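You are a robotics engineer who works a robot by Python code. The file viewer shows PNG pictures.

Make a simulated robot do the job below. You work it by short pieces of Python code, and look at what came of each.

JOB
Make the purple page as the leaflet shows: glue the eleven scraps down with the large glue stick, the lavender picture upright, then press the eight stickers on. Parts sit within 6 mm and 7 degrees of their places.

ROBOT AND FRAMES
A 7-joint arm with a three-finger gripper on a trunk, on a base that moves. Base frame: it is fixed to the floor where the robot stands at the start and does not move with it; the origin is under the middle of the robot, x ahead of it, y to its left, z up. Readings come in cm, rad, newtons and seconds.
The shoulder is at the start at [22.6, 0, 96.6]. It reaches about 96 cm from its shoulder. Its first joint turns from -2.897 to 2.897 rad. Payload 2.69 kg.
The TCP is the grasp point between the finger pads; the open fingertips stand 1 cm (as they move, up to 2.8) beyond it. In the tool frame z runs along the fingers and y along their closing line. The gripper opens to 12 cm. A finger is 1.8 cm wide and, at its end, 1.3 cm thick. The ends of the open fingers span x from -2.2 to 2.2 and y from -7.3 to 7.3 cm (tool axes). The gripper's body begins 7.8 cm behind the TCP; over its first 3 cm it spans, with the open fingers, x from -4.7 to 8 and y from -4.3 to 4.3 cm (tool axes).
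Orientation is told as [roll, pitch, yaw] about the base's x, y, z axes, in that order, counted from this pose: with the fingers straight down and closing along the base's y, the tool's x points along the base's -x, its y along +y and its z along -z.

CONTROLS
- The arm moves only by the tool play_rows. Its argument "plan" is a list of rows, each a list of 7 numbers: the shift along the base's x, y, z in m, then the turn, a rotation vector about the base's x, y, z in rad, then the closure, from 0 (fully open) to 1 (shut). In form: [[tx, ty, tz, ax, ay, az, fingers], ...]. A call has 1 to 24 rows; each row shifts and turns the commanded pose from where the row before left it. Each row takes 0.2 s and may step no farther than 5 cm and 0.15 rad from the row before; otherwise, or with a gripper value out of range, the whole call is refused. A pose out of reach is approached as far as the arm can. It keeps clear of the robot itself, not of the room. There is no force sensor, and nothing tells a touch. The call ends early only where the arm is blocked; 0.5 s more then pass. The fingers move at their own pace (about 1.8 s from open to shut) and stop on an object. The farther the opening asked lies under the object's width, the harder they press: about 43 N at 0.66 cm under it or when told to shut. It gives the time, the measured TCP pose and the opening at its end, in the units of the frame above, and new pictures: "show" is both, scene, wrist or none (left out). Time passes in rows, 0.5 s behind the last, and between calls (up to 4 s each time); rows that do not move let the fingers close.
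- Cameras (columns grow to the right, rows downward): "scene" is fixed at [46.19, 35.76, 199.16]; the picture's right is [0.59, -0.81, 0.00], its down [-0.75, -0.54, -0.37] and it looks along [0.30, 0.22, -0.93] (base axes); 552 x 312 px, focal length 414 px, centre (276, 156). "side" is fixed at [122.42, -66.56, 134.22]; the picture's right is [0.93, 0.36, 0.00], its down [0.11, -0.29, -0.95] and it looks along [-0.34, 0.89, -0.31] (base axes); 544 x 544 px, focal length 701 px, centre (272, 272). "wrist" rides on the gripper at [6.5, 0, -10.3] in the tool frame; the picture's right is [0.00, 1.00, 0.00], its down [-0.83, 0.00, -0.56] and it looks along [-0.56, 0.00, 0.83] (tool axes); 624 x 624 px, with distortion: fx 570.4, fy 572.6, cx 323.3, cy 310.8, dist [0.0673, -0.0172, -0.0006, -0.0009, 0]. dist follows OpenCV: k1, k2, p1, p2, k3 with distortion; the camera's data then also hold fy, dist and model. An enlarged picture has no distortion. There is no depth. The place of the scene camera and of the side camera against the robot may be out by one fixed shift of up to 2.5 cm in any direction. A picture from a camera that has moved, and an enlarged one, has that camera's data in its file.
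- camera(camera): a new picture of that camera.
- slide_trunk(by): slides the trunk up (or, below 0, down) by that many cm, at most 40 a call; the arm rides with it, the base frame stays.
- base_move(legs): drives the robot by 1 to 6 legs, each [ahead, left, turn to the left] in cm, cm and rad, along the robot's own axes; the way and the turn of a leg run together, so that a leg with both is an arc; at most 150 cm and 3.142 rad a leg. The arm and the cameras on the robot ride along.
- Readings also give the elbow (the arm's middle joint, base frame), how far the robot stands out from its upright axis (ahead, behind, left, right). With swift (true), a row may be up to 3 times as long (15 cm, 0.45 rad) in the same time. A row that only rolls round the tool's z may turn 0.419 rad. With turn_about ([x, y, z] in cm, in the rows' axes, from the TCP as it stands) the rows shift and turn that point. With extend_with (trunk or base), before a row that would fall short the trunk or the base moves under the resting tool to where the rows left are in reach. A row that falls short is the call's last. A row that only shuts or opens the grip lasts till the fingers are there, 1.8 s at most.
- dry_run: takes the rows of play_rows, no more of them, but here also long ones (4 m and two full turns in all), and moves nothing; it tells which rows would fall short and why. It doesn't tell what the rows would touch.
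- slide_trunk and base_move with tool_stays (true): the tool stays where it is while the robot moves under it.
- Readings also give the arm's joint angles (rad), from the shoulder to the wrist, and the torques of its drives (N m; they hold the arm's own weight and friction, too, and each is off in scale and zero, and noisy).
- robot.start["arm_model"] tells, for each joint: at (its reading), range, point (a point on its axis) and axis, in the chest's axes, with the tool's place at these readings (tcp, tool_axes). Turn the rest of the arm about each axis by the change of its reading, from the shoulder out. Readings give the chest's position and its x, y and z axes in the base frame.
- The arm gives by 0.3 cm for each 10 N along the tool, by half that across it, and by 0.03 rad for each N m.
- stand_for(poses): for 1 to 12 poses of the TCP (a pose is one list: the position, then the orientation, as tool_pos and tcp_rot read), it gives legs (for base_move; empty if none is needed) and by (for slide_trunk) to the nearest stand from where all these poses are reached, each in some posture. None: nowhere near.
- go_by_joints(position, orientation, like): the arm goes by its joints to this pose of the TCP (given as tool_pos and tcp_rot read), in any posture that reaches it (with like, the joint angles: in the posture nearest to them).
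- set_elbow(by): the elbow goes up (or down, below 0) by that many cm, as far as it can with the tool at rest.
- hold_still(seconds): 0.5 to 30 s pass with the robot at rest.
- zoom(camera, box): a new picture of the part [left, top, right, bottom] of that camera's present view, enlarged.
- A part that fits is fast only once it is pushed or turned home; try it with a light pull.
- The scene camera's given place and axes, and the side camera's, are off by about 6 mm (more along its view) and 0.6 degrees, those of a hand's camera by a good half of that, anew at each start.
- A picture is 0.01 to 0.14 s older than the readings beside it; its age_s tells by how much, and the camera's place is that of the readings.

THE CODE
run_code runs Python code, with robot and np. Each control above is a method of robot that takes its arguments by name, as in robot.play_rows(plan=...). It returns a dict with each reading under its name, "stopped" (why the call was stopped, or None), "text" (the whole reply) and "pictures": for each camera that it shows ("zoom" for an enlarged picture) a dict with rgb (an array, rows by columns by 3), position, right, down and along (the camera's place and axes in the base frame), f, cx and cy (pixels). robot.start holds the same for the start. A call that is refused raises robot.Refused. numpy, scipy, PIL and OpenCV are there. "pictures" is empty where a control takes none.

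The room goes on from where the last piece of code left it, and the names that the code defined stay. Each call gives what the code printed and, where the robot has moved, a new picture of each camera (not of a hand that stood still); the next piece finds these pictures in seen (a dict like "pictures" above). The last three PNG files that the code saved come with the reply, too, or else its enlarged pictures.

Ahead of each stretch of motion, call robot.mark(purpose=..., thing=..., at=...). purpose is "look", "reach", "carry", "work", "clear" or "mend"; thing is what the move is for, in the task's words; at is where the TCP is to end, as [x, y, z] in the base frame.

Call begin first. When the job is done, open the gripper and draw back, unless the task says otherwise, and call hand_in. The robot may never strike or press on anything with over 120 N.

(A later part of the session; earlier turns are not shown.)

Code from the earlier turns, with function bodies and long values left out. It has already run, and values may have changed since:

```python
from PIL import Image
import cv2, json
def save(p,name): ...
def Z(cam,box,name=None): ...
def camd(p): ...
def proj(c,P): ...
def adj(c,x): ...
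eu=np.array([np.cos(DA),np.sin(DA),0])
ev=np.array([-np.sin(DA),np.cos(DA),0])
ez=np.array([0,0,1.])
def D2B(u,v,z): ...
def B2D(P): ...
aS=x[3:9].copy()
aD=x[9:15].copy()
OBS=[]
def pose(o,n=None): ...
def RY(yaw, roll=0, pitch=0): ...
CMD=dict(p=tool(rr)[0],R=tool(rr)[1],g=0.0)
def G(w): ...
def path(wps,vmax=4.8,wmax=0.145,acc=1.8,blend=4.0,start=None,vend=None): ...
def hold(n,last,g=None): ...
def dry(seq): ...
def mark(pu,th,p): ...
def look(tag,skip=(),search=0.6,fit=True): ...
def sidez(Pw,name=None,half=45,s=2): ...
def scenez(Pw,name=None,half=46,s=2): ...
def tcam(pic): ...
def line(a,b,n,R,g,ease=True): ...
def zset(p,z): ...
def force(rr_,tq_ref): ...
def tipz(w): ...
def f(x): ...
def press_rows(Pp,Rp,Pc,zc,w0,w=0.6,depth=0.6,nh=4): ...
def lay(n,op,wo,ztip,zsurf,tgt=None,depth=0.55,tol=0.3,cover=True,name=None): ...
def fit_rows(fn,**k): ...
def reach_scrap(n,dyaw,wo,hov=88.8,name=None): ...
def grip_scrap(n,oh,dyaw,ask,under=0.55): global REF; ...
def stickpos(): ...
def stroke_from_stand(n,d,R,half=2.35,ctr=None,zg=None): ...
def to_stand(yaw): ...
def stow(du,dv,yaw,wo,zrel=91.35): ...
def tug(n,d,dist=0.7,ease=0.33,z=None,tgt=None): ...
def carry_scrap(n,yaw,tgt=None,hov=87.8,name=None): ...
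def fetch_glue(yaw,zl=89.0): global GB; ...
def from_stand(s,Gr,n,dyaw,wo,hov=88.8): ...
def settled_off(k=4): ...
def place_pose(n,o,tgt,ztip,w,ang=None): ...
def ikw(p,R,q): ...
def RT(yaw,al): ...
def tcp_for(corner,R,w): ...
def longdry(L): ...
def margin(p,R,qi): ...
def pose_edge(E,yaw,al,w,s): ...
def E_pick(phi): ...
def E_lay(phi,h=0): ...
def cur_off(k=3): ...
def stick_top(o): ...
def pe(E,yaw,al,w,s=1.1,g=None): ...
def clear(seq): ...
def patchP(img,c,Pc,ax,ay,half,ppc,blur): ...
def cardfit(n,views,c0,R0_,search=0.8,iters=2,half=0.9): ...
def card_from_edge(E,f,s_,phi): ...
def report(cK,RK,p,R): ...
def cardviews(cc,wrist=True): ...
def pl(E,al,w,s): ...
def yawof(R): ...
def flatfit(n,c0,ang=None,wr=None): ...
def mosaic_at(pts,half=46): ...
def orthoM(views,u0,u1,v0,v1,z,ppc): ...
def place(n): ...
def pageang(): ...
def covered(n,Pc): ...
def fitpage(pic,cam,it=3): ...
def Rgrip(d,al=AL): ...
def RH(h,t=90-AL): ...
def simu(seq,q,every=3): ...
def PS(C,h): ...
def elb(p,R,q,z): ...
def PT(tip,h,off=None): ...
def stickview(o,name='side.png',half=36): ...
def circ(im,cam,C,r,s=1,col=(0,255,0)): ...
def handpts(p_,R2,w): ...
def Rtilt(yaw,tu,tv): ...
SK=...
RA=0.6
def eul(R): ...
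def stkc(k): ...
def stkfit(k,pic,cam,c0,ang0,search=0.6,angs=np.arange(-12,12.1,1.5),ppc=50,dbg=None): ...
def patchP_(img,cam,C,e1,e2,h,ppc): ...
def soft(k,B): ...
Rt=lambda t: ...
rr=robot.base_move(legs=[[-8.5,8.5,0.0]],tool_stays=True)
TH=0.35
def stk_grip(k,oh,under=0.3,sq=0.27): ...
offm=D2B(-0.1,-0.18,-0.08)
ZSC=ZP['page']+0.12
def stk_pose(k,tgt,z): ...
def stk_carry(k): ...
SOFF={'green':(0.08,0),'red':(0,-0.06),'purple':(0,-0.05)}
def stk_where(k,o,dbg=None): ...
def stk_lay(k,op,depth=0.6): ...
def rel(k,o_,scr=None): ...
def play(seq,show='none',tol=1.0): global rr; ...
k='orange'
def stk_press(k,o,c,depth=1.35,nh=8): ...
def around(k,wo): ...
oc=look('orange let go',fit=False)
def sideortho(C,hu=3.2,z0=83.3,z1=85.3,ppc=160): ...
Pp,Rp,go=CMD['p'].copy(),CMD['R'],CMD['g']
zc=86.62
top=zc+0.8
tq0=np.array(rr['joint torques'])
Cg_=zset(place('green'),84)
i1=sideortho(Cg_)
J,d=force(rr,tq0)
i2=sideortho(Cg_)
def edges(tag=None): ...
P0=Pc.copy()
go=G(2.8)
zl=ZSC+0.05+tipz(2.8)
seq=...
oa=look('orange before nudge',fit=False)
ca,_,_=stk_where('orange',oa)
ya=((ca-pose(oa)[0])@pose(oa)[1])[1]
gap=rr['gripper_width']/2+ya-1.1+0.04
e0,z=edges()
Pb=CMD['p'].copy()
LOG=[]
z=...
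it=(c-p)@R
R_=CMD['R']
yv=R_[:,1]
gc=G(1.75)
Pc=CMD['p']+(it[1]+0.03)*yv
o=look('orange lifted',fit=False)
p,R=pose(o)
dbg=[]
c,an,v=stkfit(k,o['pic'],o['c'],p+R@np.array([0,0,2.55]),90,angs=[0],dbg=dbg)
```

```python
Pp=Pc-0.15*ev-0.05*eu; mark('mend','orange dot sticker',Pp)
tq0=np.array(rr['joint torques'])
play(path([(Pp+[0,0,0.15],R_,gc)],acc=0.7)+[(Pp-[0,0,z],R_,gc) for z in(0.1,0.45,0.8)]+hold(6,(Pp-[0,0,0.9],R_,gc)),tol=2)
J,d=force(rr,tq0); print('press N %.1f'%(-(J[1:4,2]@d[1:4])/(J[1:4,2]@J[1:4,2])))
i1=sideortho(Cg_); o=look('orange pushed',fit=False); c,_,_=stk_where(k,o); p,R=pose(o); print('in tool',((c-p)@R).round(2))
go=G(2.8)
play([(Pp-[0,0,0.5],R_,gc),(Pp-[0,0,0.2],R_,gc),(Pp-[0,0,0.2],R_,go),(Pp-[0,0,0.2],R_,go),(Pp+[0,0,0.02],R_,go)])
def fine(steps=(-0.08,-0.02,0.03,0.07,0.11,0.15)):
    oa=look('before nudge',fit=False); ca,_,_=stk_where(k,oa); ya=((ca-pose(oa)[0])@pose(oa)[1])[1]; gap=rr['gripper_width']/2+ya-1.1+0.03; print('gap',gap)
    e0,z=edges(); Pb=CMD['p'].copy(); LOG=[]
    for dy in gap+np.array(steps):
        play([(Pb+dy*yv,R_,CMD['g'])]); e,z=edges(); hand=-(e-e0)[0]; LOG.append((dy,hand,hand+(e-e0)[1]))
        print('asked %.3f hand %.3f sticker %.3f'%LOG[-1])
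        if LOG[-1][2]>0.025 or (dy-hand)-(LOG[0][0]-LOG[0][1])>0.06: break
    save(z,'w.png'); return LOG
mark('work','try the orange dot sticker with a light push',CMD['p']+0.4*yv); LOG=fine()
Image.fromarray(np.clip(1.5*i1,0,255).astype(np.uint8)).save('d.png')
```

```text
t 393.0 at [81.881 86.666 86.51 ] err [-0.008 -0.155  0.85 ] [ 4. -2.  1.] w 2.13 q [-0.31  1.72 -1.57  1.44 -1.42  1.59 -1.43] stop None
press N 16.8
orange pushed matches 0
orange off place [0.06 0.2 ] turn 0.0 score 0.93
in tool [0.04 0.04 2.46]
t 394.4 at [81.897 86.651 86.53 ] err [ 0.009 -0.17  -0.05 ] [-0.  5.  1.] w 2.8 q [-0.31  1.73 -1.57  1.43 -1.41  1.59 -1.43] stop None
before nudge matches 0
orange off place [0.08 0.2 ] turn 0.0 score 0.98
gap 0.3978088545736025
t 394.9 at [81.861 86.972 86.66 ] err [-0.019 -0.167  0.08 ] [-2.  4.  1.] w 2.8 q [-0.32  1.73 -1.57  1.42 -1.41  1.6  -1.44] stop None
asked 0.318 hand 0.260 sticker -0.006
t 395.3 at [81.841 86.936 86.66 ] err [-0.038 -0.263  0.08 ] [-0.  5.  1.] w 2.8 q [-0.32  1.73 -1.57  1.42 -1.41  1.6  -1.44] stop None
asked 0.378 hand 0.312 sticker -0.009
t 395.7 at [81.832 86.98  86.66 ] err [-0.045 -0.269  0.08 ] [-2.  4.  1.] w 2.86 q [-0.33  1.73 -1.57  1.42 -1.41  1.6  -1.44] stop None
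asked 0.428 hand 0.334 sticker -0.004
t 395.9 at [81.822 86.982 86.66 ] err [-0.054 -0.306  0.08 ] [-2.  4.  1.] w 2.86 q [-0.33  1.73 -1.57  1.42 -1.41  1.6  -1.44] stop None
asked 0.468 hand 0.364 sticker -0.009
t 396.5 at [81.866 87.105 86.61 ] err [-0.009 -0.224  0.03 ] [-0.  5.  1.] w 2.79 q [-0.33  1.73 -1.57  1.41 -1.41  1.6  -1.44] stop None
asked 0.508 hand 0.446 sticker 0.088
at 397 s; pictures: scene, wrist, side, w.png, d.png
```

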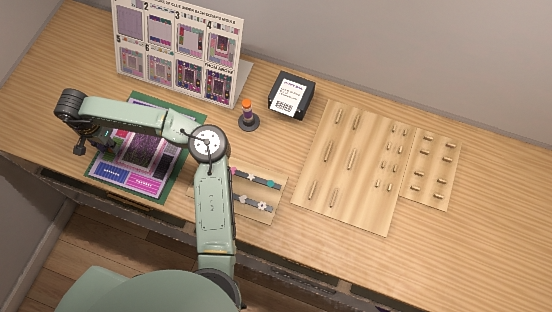

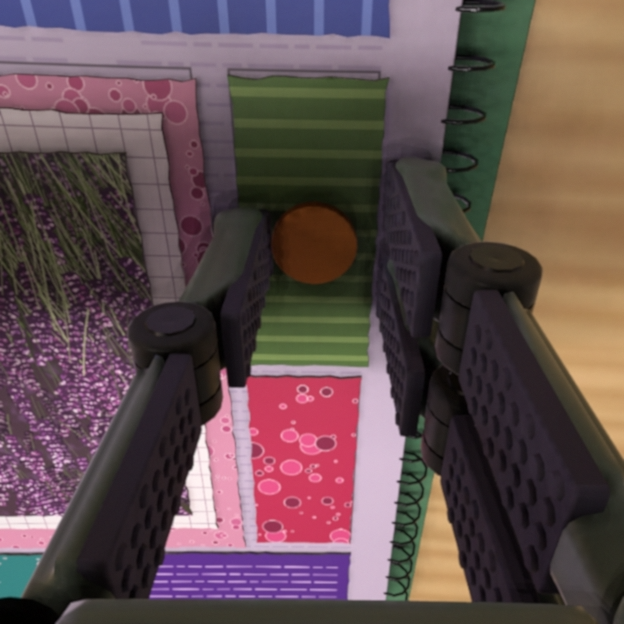

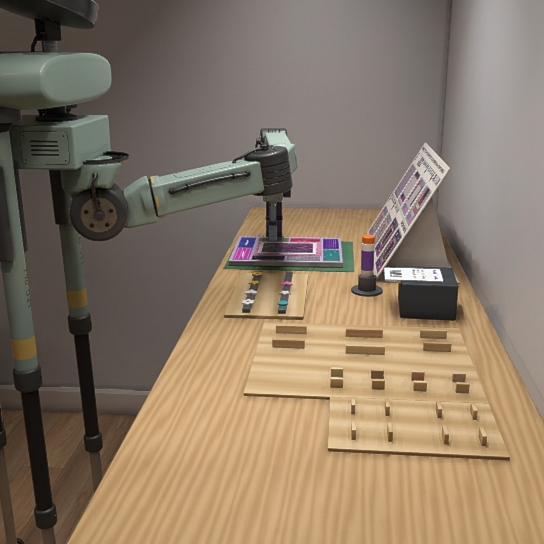

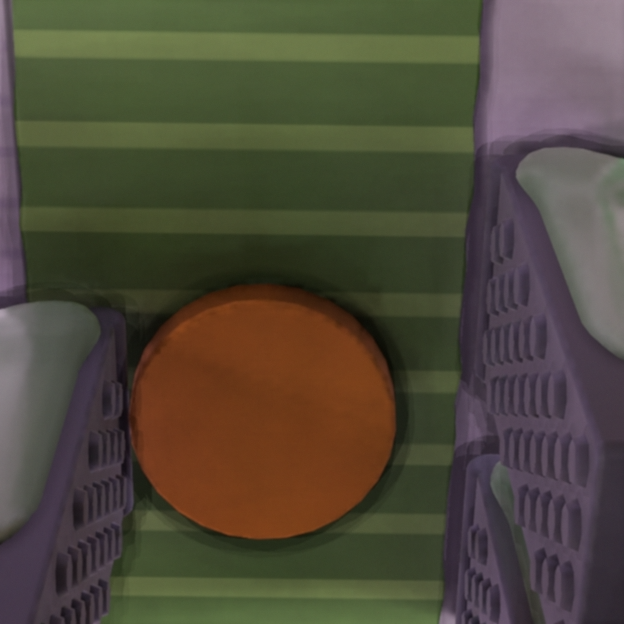

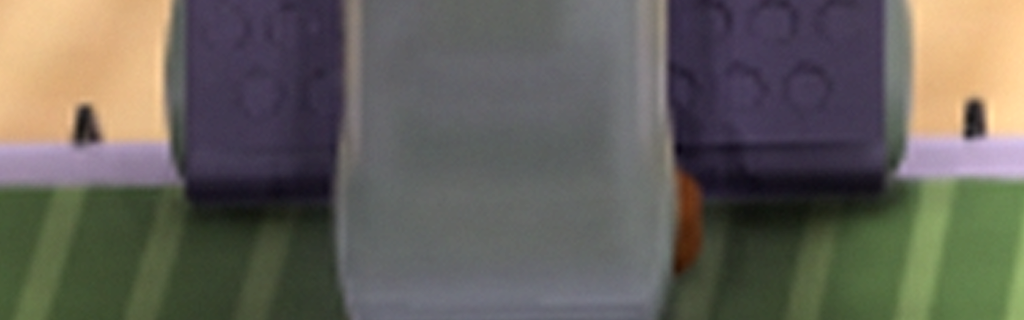

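```python
def relift(k,dv=0.0,du=0.0):
    o=look(k+' now',fit=False); c,_,_=stk_where(k,o); p,R=pose(o); it=(c-p)@R; print('in tool',it.round(2))
    R_=CMD['R']; yv=R_[:,1]; gc=G(SK[k]['w']-0.3); Pc=CMD['p']+(it[1]+0.03)*yv; Pc[2]=86.48
    mark('mend',SK[k]['name'],Pc)
    play([(Pc,R_,CMD['g']),(Pc,R_,CMD['g'])]+hold(2,(Pc,R_,gc))+[(Pc+[0,0,z],R_,gc) for z in(0.3,1.2,2.4,3.2,3.4)])
    if rr['gripper_width']<SK[k]['w']-0.2: raise RuntimeError('lost')
    Pp=Pc+dv*ev+du*eu+[0,0,0.25]
    play(path([(Pp,R_,gc)],acc=0.8)+hold(1,(Pp,R_,gc))+hold(2,(Pp,R_,G(SK[k]['w']+1.0))))
    o=look(k+' set',fit=False); c,an,v=stk_where(k,o); print(rel(k,o)); return o,c
o,c=relift('orange',dv=-0.25)
def stk_press(k,o,c,depth=1.35,nh=8):
    Pp,Rp,go=CMD['p'],CMD['R'],CMD['g']; off=pose(o)[0]-o['cmd'][0]; off[2]=0.5*off[2]+0.5*offm[2]
    Pc=c-off; zc=ZSC+TH+2.58-off[2]; g=1.0; top=zc+0.8; nr=int(np.ceil(depth/0.55))
    seq=[(zset(Pp,top-0.3),Rp,go),(zset(Pp,top),Rp,g),(zset((Pp+Pc)/2,top),Rp,g),(zset(Pc,top-0.1),Rp,g),(zset(Pc,zc+0.25),Rp,g)]+[(zset(Pc,zc-depth*(i+0.6)/nr),Rp,g) for i in range(nr)]+[(zset(Pc,zc-depth),Rp,g)]*nh
    tq0=np.array(rr['joint torques']); mark('work','press the %s on'%SK[k]['name'],zset(Pc,zc)); play(seq,tol=depth+0.7)
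    J,d=force(rr,tq0); print('press N %.1f'%(-(J[1:4,2]@d[1:4])/(J[1:4,2]@J[1:4,2])))
    return look(k+' pressed',fit=False)
o=stk_press(k,o,c,depth=2.8,nh=12); Pc=CMD['p'].copy()
Image.fromarray(np.clip(1.5*sideortho(Cg_),0,255).astype(np.uint8)).save('d.png')
```

```text
orange now matches 0
orange off place [0.12 0.3 ] turn 0.0 score 0.96
in tool [ 0.01 -0.26  2.59]
t 399.0 at [81.86  86.816 89.89 ] err [-0.022 -0.279  0.01 ] [-2.  4.  1.] w 2.13 q [-0.33  1.77 -1.54  1.4  -1.38  1.64 -1.44] stop None
t 400.6 at [81.851 86.632 86.86 ] err [-0.03  -0.213  0.13 ] [0. 3. 1.] w 3.14 q [-0.31  1.73 -1.57  1.43 -1.41  1.6  -1.43] stop None
orange set matches 0
orange off place [0.08 0.18] turn 0.0 score 0.99
green off: du 0.17 dv 0.06 cm, -0.6 deg (inliers 33/43)
(array([-0.096,  0.12 ]), np.float64(0.6232731251342585))
t 405.3 at [81.781 86.641 86.68 ] err [-0.024 -0.278  2.86 ] [14. -5. -0.] w 0.0 q [-0.31  1.72 -1.57  1.44 -1.43  1.58 -1.42] stop None
press N 49.5
orange pressed matches 0
at 405 s; pictures: scene, wrist, side, d.png
```

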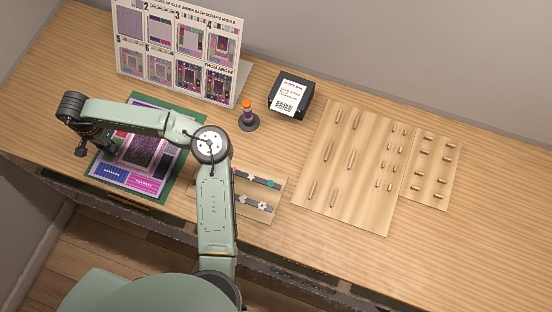

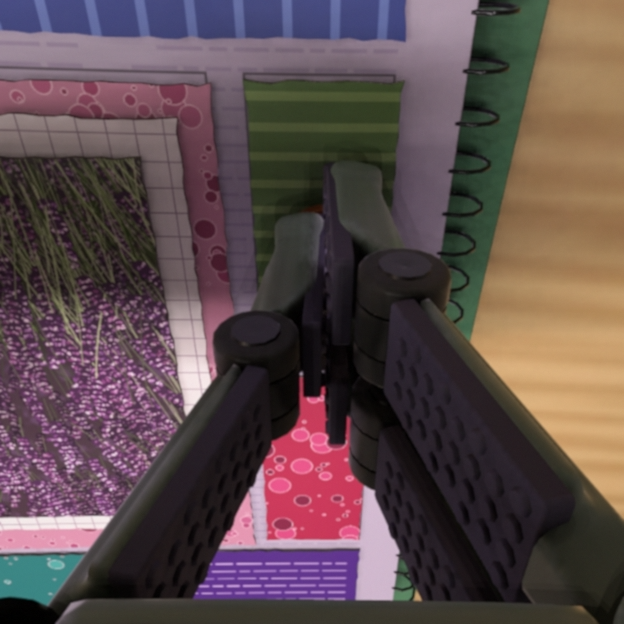

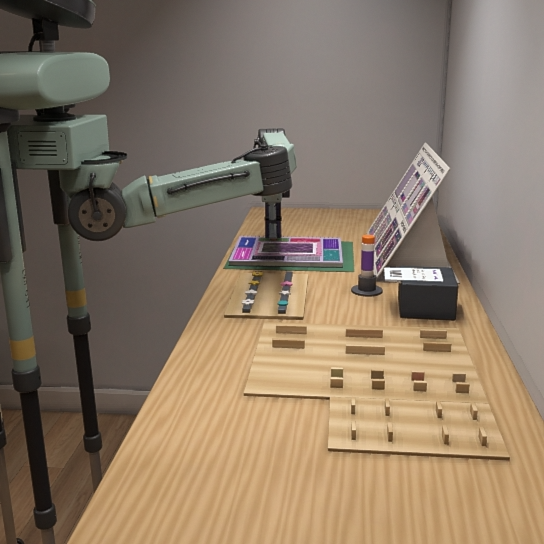

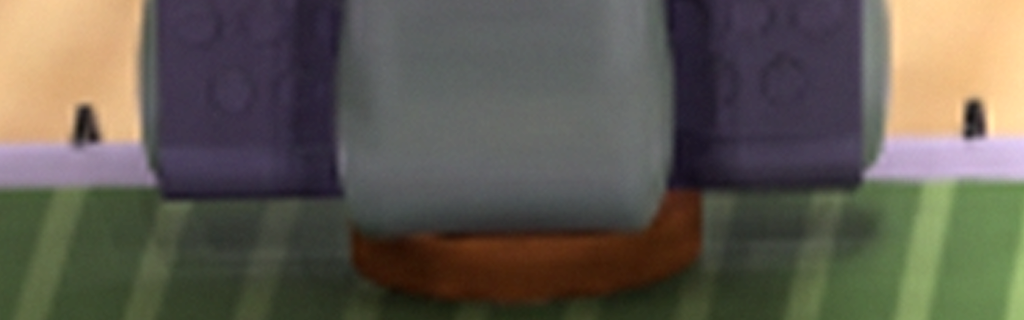

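```python
P0=CMD['p'].copy(); R_=CMD['R']; yv=R_[:,1]; go=G(2.8); zl=ZSC+0.07+tipz(2.8)
seq=[(zset(P0,z),R_,1.0) for z in(84.8,85.8,86.6,87.2)]+[(zset(P0,87.3),R_,go)]*2+[(zset(P0,87.05),R_,go),(zset(P0,zl),R_,go)]
mark('work','try the orange dot sticker with a light push',seq[-1][0]+0.4*yv); play(seq)
def fine(steps,stall=0.06):
    oa=look('before nudge',fit=False); ca,_,_=stk_where(k,oa); ya=((ca-pose(oa)[0])@pose(oa)[1])[1]; gap=rr['gripper_width']/2+ya-1.1+0.03; print('gap',gap)
    e0,z=edges(); Pb=CMD['p'].copy(); LOG=[]
    for dy in gap+np.array(steps):
        play([(Pb+dy*yv,R_,CMD['g'])]); e,z=edges(); hand=-(e-e0)[0]; LOG.append((dy,hand,hand+(e-e0)[1],rr['gripper_width']))
        print('asked %.3f hand %.3f sticker %.3f w %.2f'%LOG[-1], np.array(rr['joint torques']))
        if LOG[-1][2]>0.025 or (dy-hand)-(LOG[0][0]-LOG[0][1])>stall: break
    save(z,'w.png'); return LOG
LOG=fine((-0.04,0.03,0.07,0.11,0.15,0.2,0.25),stall=0.12)
```

```text
t 407.5 at [81.808 86.665 86.66 ] err [ 0.003 -0.255  0.126] [ 1. -1.  1.] w 2.82 q [-0.32  1.73 -1.57  1.43 -1.41  1.59 -1.43] stop None
before nudge matches 0
orange off place [0.12 0.22] turn 0.0 score 0.98
gap 0.32988213864598603
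t 407.9 at [81.854 86.984 86.59 ] err [ 0.057 -0.225  0.056] [-1. -0. -1.] w 2.82 q [-0.33  1.73 -1.57  1.42 -1.41  1.6  -1.43] stop None
asked 0.290 hand 0.227 sticker 0.001 w 2.82 [-0.58 18.54  9.45 -1.25  0.12 -0.39 -0.02]
t 408.3 at [81.806 86.997 86.45 ] err [ 0.01  -0.282 -0.084] [1. 0. 1.] w 2.82 q [-0.33  1.73 -1.57  1.42 -1.41  1.59 -1.43] stop None
asked 0.360 hand 0.331 sticker 0.068 w 2.82 [ 0.36 18.18  9.17 -1.04 -0.04 -0.03  0.  ]
at 408 s; pictures: scene, wrist, side, w.png
```

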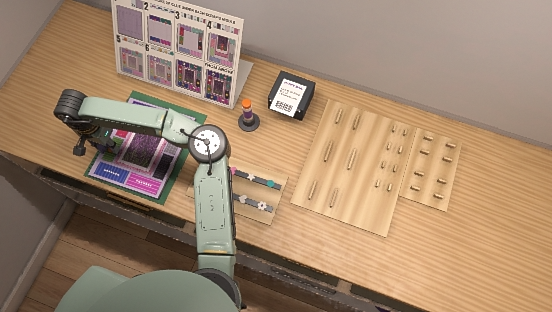

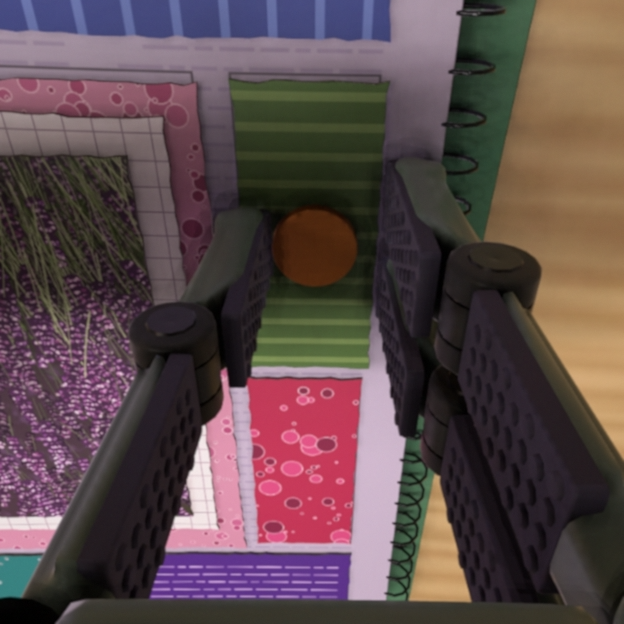

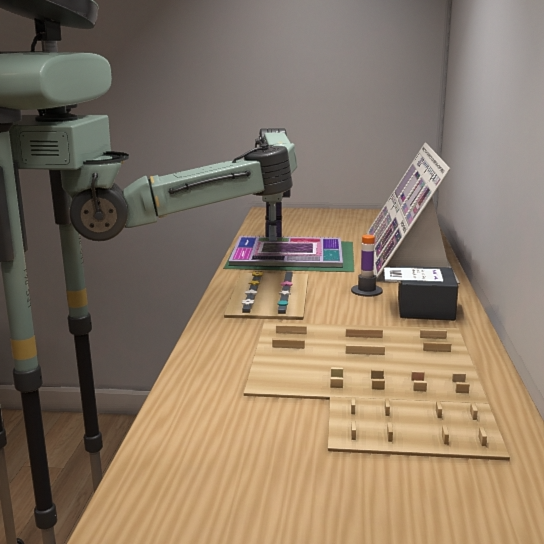

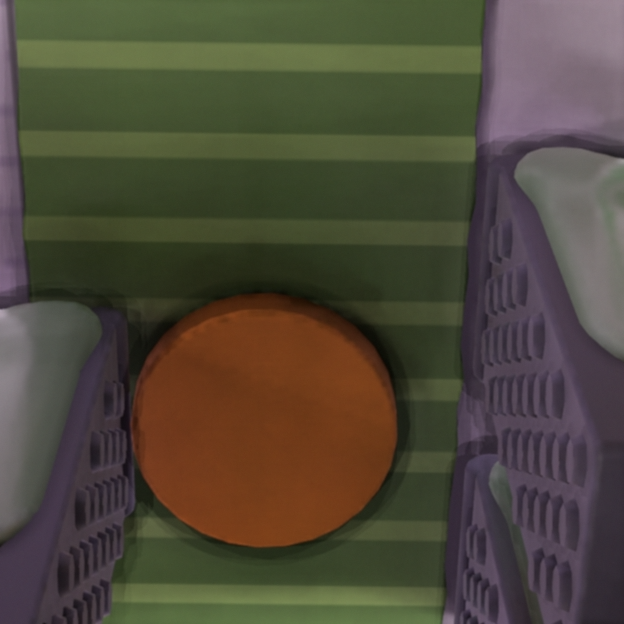

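```python
def stk_u(im):
    L=np.log(cv2.GaussianBlur(im.astype(np.float32),(0,0),1.5)+10); a=(L[:,:,0]-L[:,:,1])[236:262].mean(0); g=np.diff(a); l=g[:512].argmax(); r=512+g[512:].argmin(); return np.array([l-512,r-512])/160.
o=look('orange now',fit=False); c,_,_=stk_where(k,o); p,R=pose(o); it=(c-p)@R
Pp=CMD['p'].copy(); Pc=Pp+(it[1]+0.05)*yv; A_=Pc+0.4*eu; B_=Pc-0.45*eu
seq=[(zset(Pp-0.15*yv,86.9),R_,CMD['g']),(zset(Pc,87.35),R_,CMD['g']),(zset(Pc,87.45),R_,1.0),(zset(A_,87.45),R_,1.0),(zset(A_,87.3),R_,1.0),(zset(A_,87.0),R_,1.0),(zset(A_,86.82),R_,1.0)]
mark('work','try the orange dot sticker with a light pull',zset(B_,86.6)); play(seq); tq0=np.array(rr['joint torques']); i0=sideortho(Cg_)
play(line(zset(A_,86.82),zset(B_,86.56),8,R_,1.0)); J,d=force(rr,tq0); print('F',B2D(-np.linalg.lstsq(J[:6],d[:6],rcond=None)[0])); i1=sideortho(Cg_)
print(stk_u(i0),stk_u(i1))
Image.fromarray(np.clip(1.5*np.vstack([i0,i1]),0,255).astype(np.uint8)).save('d.png')
```

```text
orange now matches 0
orange off place [0.04 0.26] turn 0.0 score 0.96
t 410.1 at [82.136 86.803 86.83 ] err [-0.065 -0.264  0.01 ] [1. 0. 1.] w 0.0 q [-0.32  1.73 -1.57  1.41 -1.41  1.6  -1.44] stop None
t 411.9 at [81.382 86.926 86.67 ] err [ 0.031 -0.141  0.11 ] [ 2. -3.  1.] w 0.0 q [-0.32  1.73 -1.57  1.44 -1.41  1.59 -1.42] stop None
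F [ 1.037 -0.907  1.883]
[-0.994  1.144] [-1.244  0.912]
at 412 s; pictures: scene, wrist, side, d.png
```

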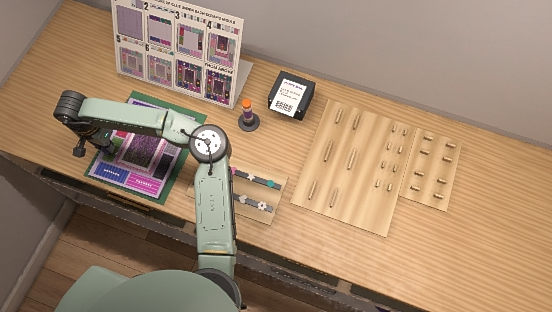

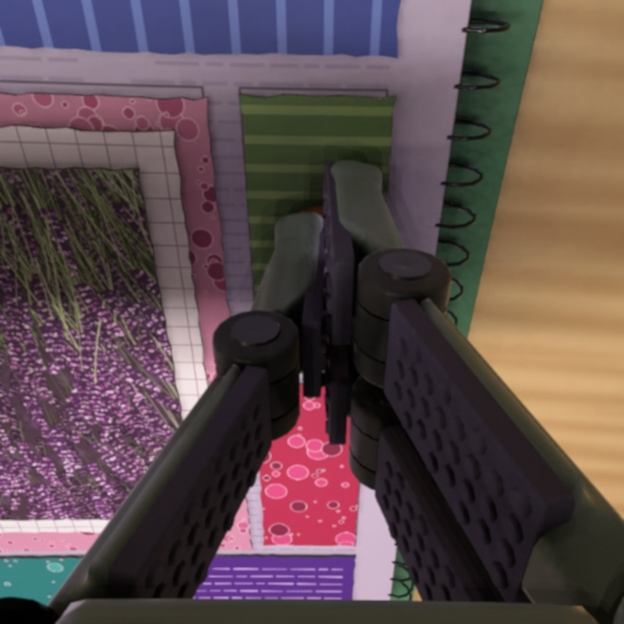

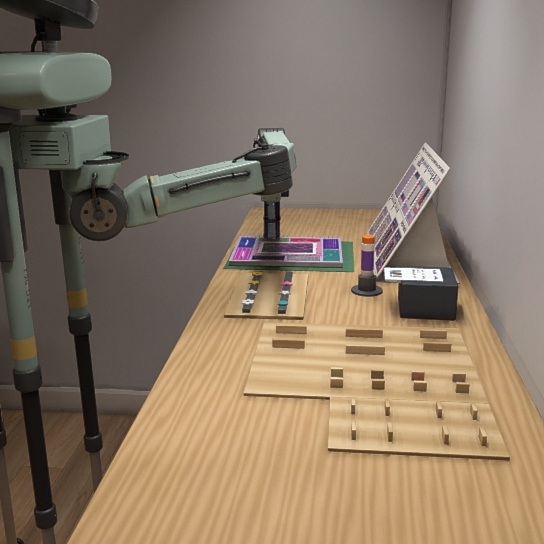

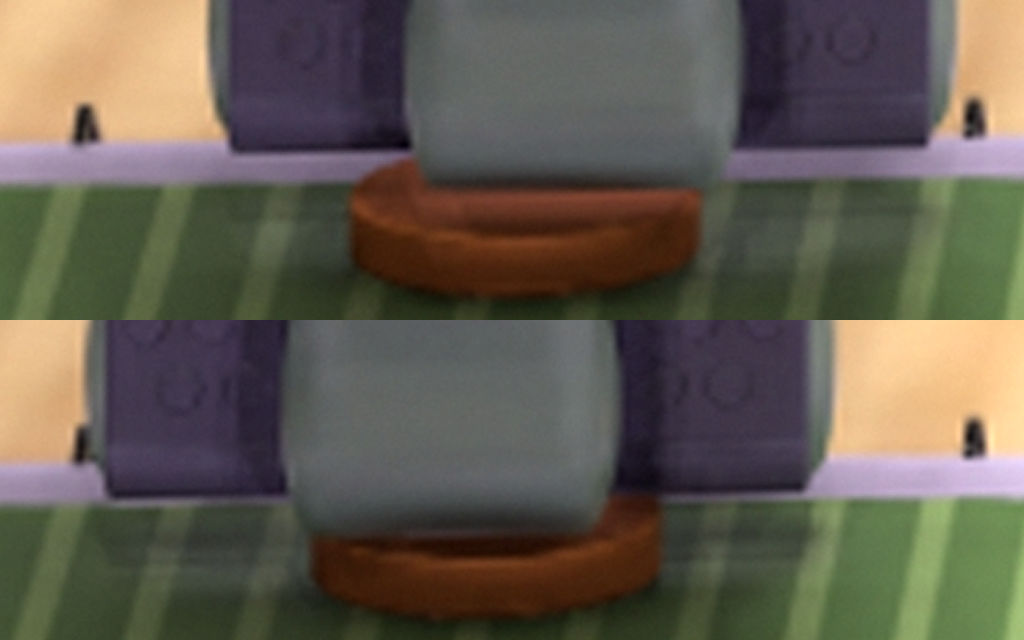

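```python
P0=CMD['p'].copy(); P1=zset(P0+0.36*eu-0.28*ev,86.6); mark('mend','orange dot sticker',P1)
play(line(P0,P1,4,R_,1.0)); i2=sideortho(Cg_); J,d=force(rr,tq0); print('slid to',stk_u(i2),'F',B2D(-np.linalg.lstsq(J[:6],d[:6],rcond=None)[0]))
P2=P1-0.06*eu+0.05*ev
mark('work','press the orange dot sticker on',zset(P2,86.6))
play([(zset(P2,z),R_,1.0) for z in(86.3,85.9,85.7,85.7,85.7,85.7,85.7)],tol=2); J,d=force(rr,tq0); i3=sideortho(Cg_); print('pressed',stk_u(i3),'F',B2D(-np.linalg.lstsq(J[:6],d[:6],rcond=None)[0]))
mark('work','try the orange dot sticker with a light pull',zset(P2+0.45*eu,86.6))
play([(zset(P2,z),R_,1.0) for z in(86.2,86.54)]+line(zset(P2,86.56),zset(P2+0.5*eu,86.58),4,R_,1.0)); J,d=force(rr,tq0); i4=sideortho(Cg_); print('brushed',stk_u(i4),'F',B2D(-np.linalg.lstsq(J[:6],d[:6],rcond=None)[0]))
Image.fromarray(np.clip(1.5*np.vstack([i2,i3,i4]),0,255).astype(np.uint8)).save('d.png')
```

```text
t 413.2 at [81.654 86.52  86.76 ] err [-0.056 -0.267  0.16 ] [3. 1. 1.] w 0.0 q [-0.31  1.73 -1.57  1.44 -1.41  1.59 -1.43] stop None
slid to [-1.244  0.919] F [-0.775  0.477  2.276]
t 414.7 at [81.645 86.523 86.73 ] err [-0.006 -0.314  1.03 ] [5. 0. 2.] w 0.0 q [-0.31  1.73 -1.57  1.44 -1.42  1.59 -1.42] stop None
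pressed [-1.25   0.894] F [-0.14  -1.176 16.932]
t 416.3 at [82.2   86.506 86.69 ] err [ 0.049 -0.332  0.11 ] [-1.  2. -0.] w 0.0 q [-0.31  1.73 -1.57  1.42 -1.41  1.59 -1.44] stop None
brushed [-1.244  0.906] F [-1.46  -1.089  2.442]
at 416 s; pictures: scene, wrist, side, d.png
```

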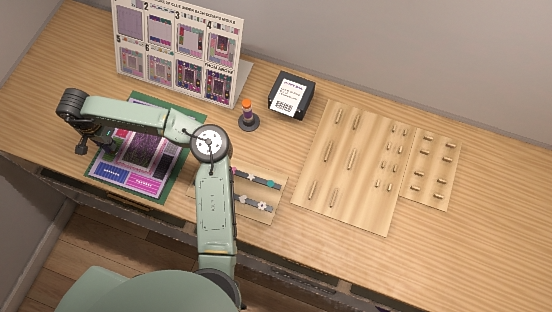

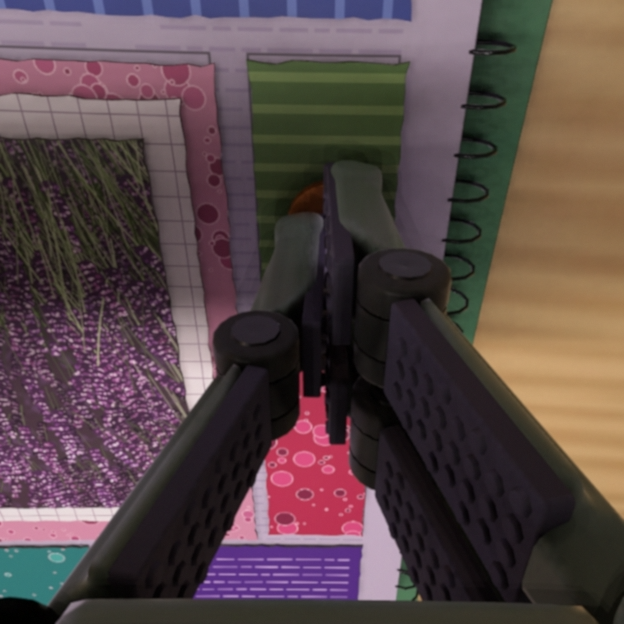

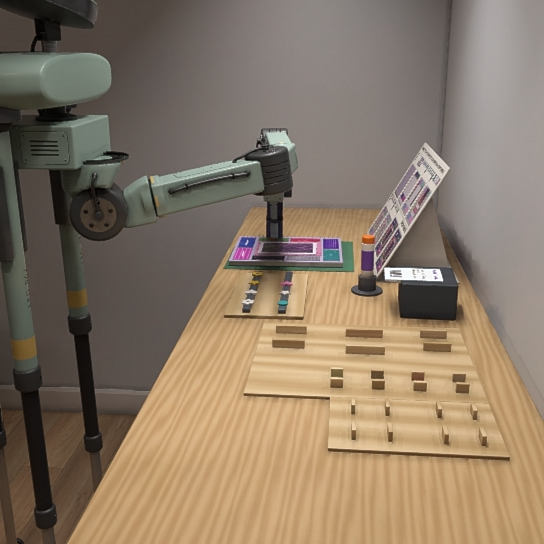

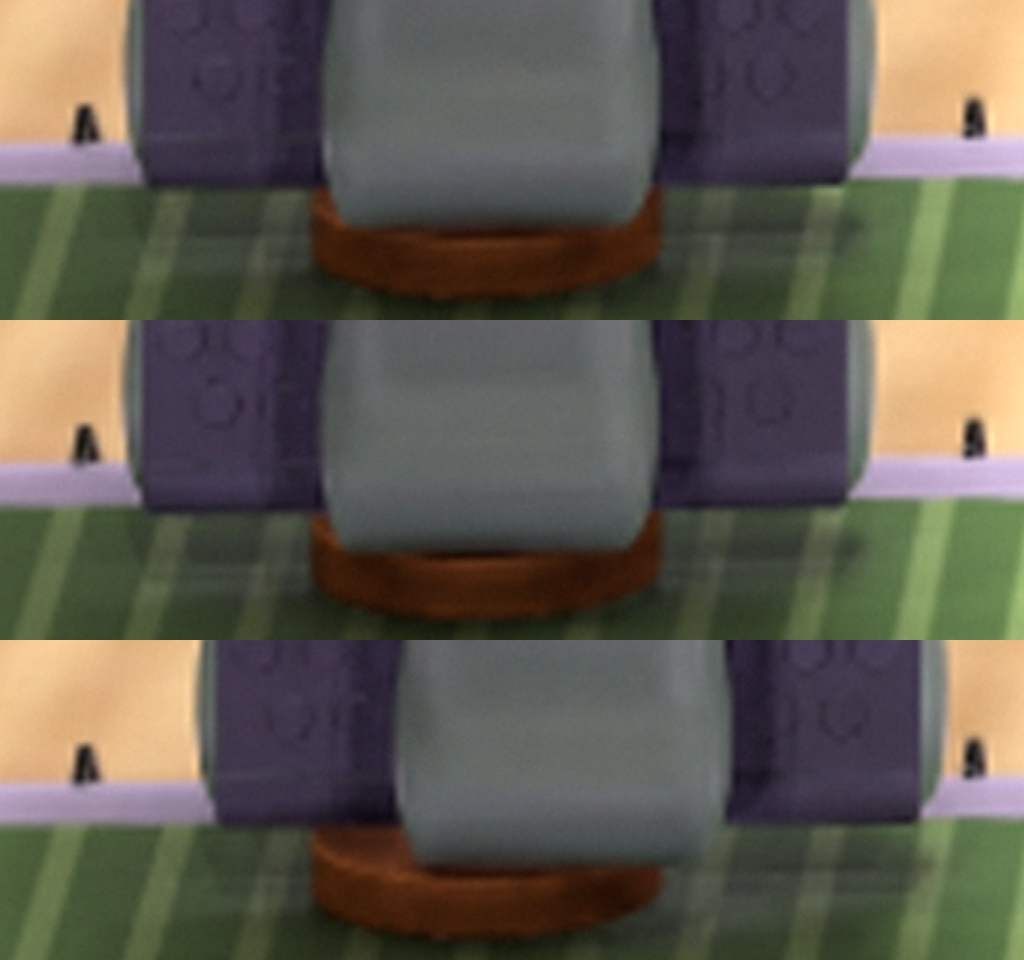

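```python
Pm=P2+0.04*eu+0.15*ev; A_=Pm-0.4*eu+0.1*ev; B_=Pm+0.45*eu-0.1*ev
mark('work','try the orange dot sticker with a light pull',zset(B_,86.6))
play([(zset(CMD['p'],87.0),R_,1.0),(zset(A_,87.1),R_,1.0),(zset(A_,86.95),R_,1.0),(zset(A_,86.82),R_,1.0)]); i0=sideortho(Cg_); tq0=np.array(rr['joint torques'])
play(line(zset(A_,86.82),zset(B_,86.56),8,R_,1.0)); J,d=force(rr,tq0); print('F',B2D(-np.linalg.lstsq(J[:6],d[:6],rcond=None)[0])); i1=sideortho(Cg_)
print(stk_u(i0),stk_u(i1))
Image.fromarray(np.clip(1.5*np.vstack([i0,i1]),0,255).astype(np.uint8)).save('d.png')
```

```text
t 417.6 at [81.226 86.886 86.81 ] err [-0.065 -0.201 -0.01 ] [-1.  2.  2.] w 0.0 q [-0.32  1.73 -1.57  1.43 -1.41  1.59 -1.42] stop None
t 419.3 at [81.976 86.826 86.7  ] err [-0.164 -0.061  0.14 ] [1. 2. 2.] w 0.0 q [-0.32  1.73 -1.57  1.42 -1.41  1.59 -1.44] stop None
F [-1.255  1.565  1.431]
[-1.244  0.906] [-1.25   0.906]
at 419 s; pictures: scene, wrist, side, d.png
```

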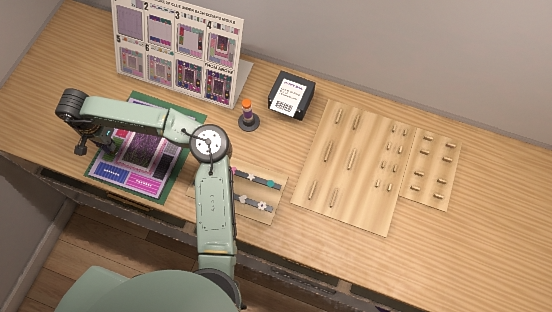

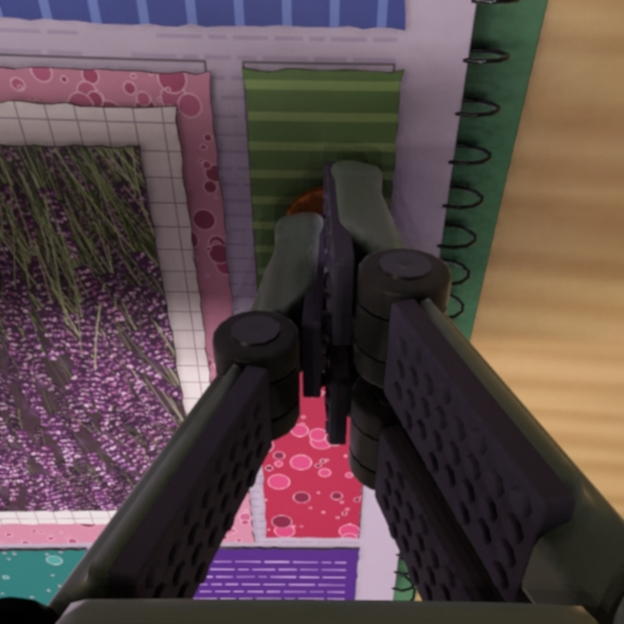

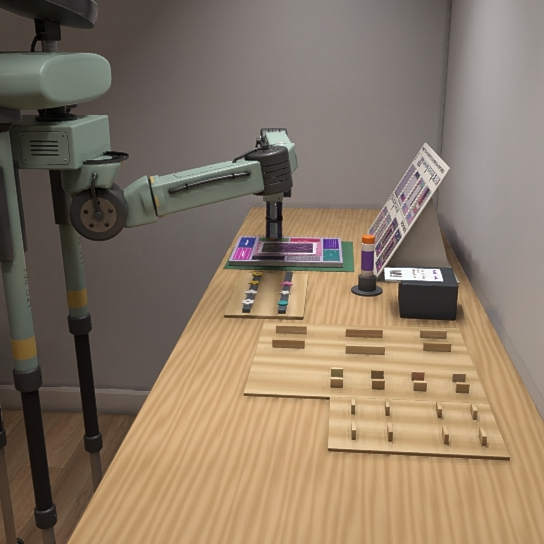

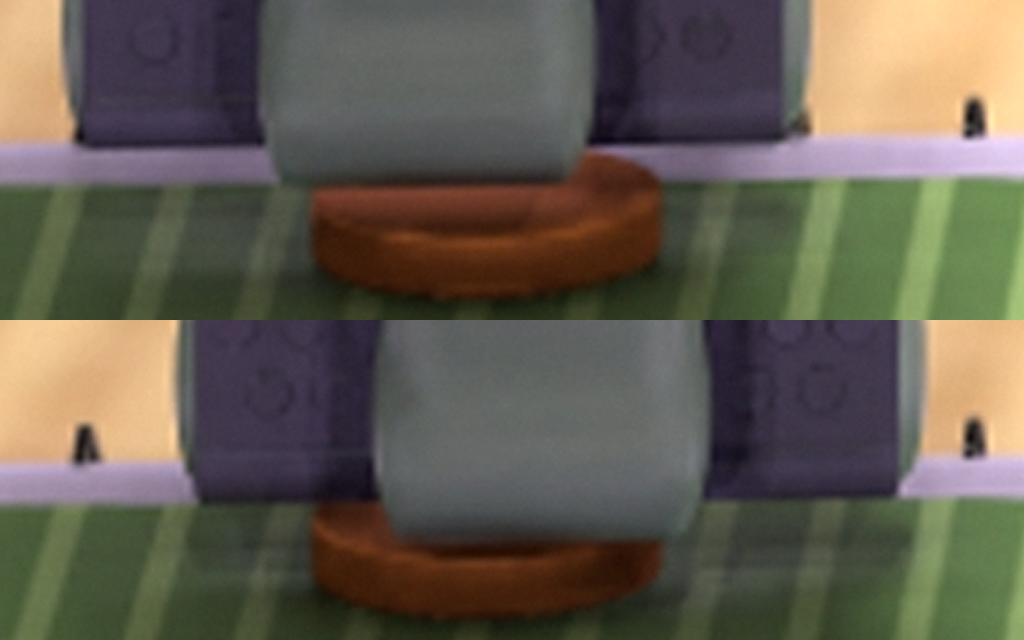

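```python
def stk_reach(k):
    s=SK[k]; Rk_=RY(-90+RA); Hs=zset(stkc(k)+s['dx']*ev,88.0)-offm; go=G(s['w']+1.5); P0=CMD['p']; R_=CMD['R']
    seq=path([(zset(P0,89.3),R_,CMD['g']),(zset(Hs,89.6),Rk_,go),(Hs,Rk_,go)],blend=2.2,acc=1.5)
    if 'every row' not in dry(seq): raise RuntimeError('reach')
    mark('reach',s['name'],zset(Hs,86.1)); play(seq)
    return look('over '+k,fit=False)
def stk_check(ks,name='chk.png'):
    ims=[]
    for kk in ks:
        c0=zset(place(SK[kk]['on']),ZSC+TH); z=scenez(c0,None,half=46); o_=dict(pic=z,c=adj(camd(z),aS)); dbg=[]; stk_where(kk,o_,dbg); ims.append(dbg[0][::-1,::-1][:,221:])
    Image.fromarray(np.hstack(ims)).save(name)
offm=D2B(-0.07,-0.23,0.0)
k='wstar'; oh=stk_reach(k); stk_check(['orange']); og=stk_grip(k,oh)
s_=sidez(stkc(k)+[0,0,1],'side.png',half=16)
```

```text
16 rows: every row is in reach
t 422.8 at [88.442 43.494 87.99 ] err [-0.028 -0.306 -0.01 ] [ 5.  2. -1.] w 4.0 q [ 0.95  1.79 -1.43  2.22 -1.31  1.54 -0.3 ] stop None
over wstar matches 0
orange off place [-0.16  0.22] turn 0.0 score 0.98
seen-expected [-0.04 -0.04  0.  ] 0.0 0.83
t 424.9 at [88.415 43.626 86.32 ] err [ 0.012 -0.264  0.151] [5. 4. 1.] w 2.63 q [ 0.94  1.77 -1.47  2.23 -1.35  1.52 -0.3 ] stop None
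grip wstar matches 0
in tool [-0.35 -0.02  2.2 ] turn 0.0 0.86 w 2.63 tcp [88.44 43.63 86.24]
at 425 s; pictures: scene, wrist, side, chk.png, d.png, side.png
```

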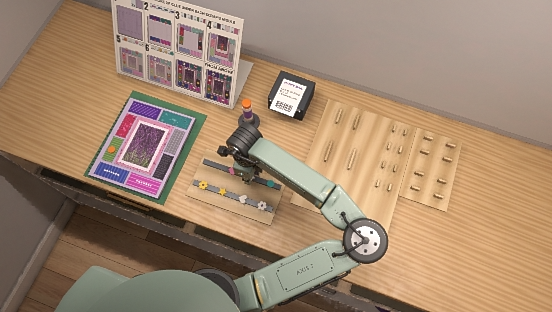

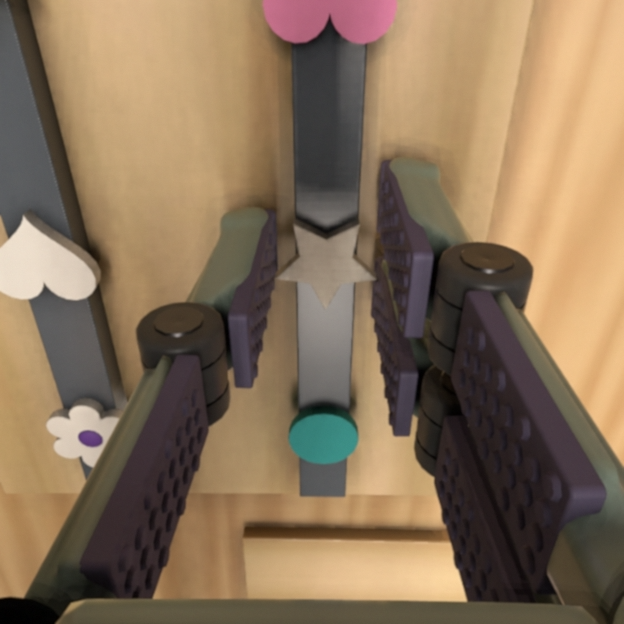

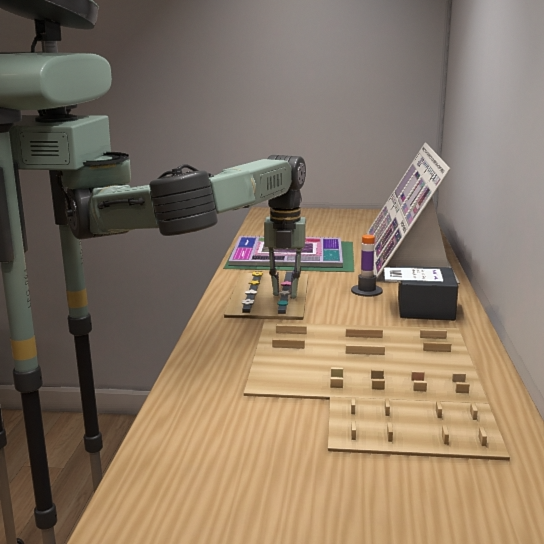

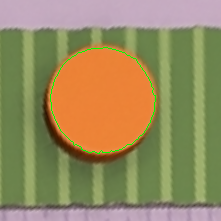

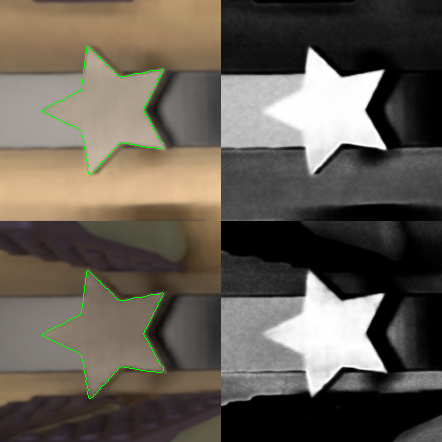

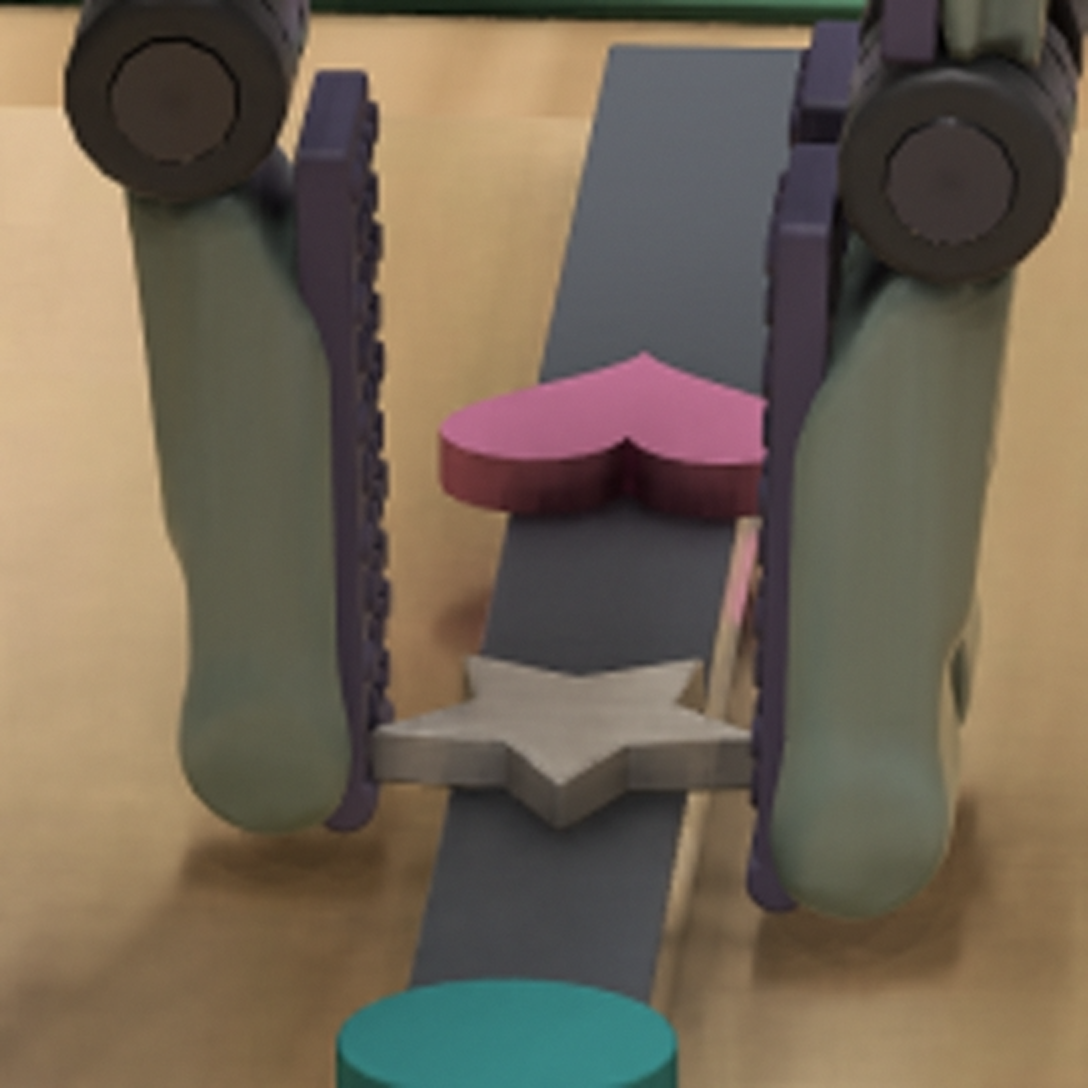

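```python
def stk_brush(k,sg=1,dist=0.45):
    P=CMD['p'].copy(); R_=CMD['R']; C=zset(place(SK[k]['on']),84); zb=pose(OBS[-1])[0][2]; zb=0.5*zb+0.5*86.68-0.13
    i0=sideortho(C,z0=83.0); tq0=SK[k]['tq0']
    mark('work','try the %s with a light pull'%SK[k]['name'],zset(P+sg*dist*eu,zb))
    play([(zset(P,zb-0.03),R_,1.0)]+line(zset(P,zb),zset(P+sg*dist*eu,zb+0.02),3,R_,1.0)); J,d=force(rr,tq0); i1=sideortho(C,z0=83.0)
    def shift(r0,r1,c0,c1):
        s=cv2.matchTemplate(i1[r0:r1,c0-100:c1+100].astype(np.float32),i0[r0:r1,c0:c1].astype(np.float32),cv2.TM_SQDIFF); return (s.argmin()-100)/160
    print('brush F',B2D(-np.linalg.lstsq(J[:6],d[:6],rcond=None)[0]).round(1),'fingers moved %.2f sticker moved %.2f'%(shift(20,140,260,760),shift(262,318,330,694)))
    Image.fromarray(np.clip(1.4*np.hstack([i0,i1]),0,255).astype(np.uint8)).save('brush.png')
def stk_lay(k,op,depth=0.75):
    s=SK[k]; tgt=place(s['on'])+D2B(*SOFF.get(s['on'],(0,0)),0); w=rr['gripper_width']; gc=CMD['g']; wo=s['w']+1.1
    off=0.5*(pose(op)[0]-op['cmd'][0])+0.5*offm
    Pp,Rp=stk_pose(k,tgt,ZSC+0.06+tipz(w)); Pp=Pp-off
    play(path([(Pp,Rp,gc)],acc=0.6)+hold(1,(Pp,Rp,gc))+hold(2,(Pp,Rp,G(wo))))
    o=look(k+' set',fit=False); dbg=[]; c,an,v=stk_where(k,o,dbg); Image.fromarray(dbg[0]).save('d.png'); s['tq0']=np.array(rr['joint torques'])
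    if v<0.7 or np.linalg.norm((c-tgt)[:2])>0.33 or abs(an)>3.1: raise RuntimeError('not true')
    return stk_press(k,o,c,depth,nh=3)
op=stk_carry(k); o=stk_lay(k,op); stk_brush(k)
```

```text
16 rows: every row is in reach
t 428.6 at [90.272 86.755 87.66 ] err [-0.001 -0.206  0.16 ] [-4. -0.  2.] w 2.63 q [-0.34  1.72 -1.57  1.16 -1.43  1.64 -1.67] stop None
wstar over page matches 0
in hand moved [ 0.1  -0.02  0.  ] turn 0.0 0.93 off [-0.02 -0.25  0.11]
t 430.1 at [90.317 86.732 86.58 ] err [ 0.071 -0.181  0.121] [-4. -0.  2.] w 3.65 q [-0.33  1.71 -1.58  1.17 -1.44  1.62 -1.67] stop None
wstar set matches 0
wstar off place [ 0.08 -0.1 ] turn 0.0 score 0.99
t 432.2 at [90.54  86.598 86.56 ] err [-0.053 -0.275  0.773] [-0. -2.  0.] w 0.0 q [-0.33  1.71 -1.58  1.16 -1.44  1.62 -1.68] stop None
press N 13.4
wstar pressed matches 0
t 433.4 at [91.041 86.648 86.7  ] err [-0.002 -0.225  0.175] [-6.  0.  1.] w 0.0 q [-0.34  1.71 -1.58  1.14 -1.44  1.62 -1.69] stop None
brush F [-0.7  0.8  2.1] fingers moved 0.41 sticker moved -0.01
at 433 s; pictures: scene, wrist, side, d.png
```

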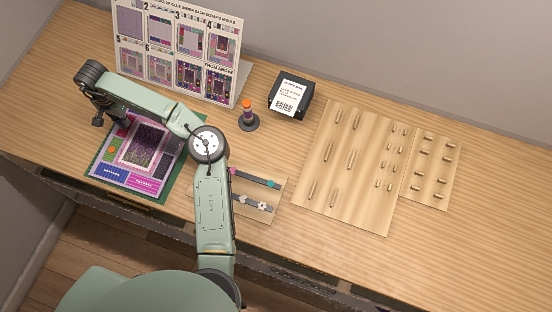

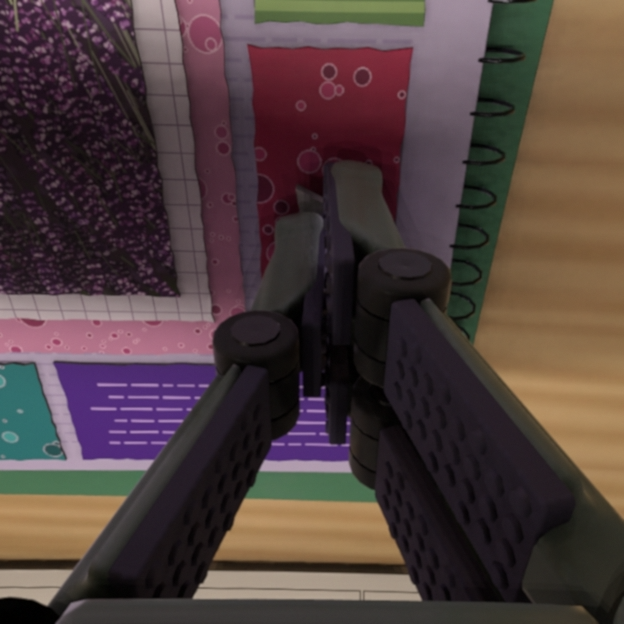

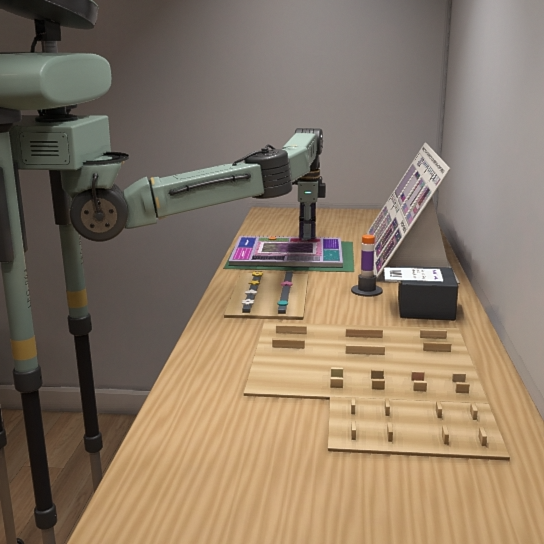

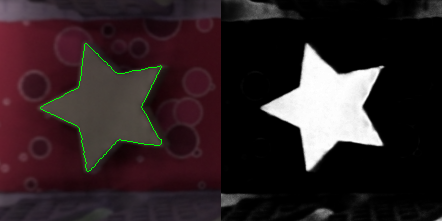

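```python
offm=D2B(-0.02,-0.23,0.07)
k='pheart'; oh=stk_reach(k); stk_check(['orange','wstar']); og=stk_grip(k,oh)
Image.open('brush.png').resize((1400,252)).save('b2.png')
```

```text
16 rows: every row is in reach
t 436.9 at [88.393 49.645 87.93 ] err [ 0.033 -0.245  0.   ] [ 5.  8. -1.] w 4.09 q [ 0.77  1.81 -1.46  2.16 -1.3   1.52 -0.18] stop None
over pheart matches 0
orange off place [-0.16  0.22] turn 0.0 score 0.98
wstar off place [ 0.08 -0.1 ] turn 0.0 score 0.98
seen-expected [-0.04  0.04  0.  ] 0.0 0.96
t 439.1 at [88.409 49.703 86.4  ] err [ 0.121 -0.253  0.312] [5. 8. 1.] w 2.64 q [ 0.76  1.79 -1.5   2.17 -1.34  1.5  -0.18] stop None
grip pheart matches 0
in tool [-0.2  -0.    2.29] turn 1.5 0.96 w 2.64 tcp [88.36 49.7  86.33]
at 439 s; pictures: scene, wrist, side, chk.png, d.png, b2.png
```

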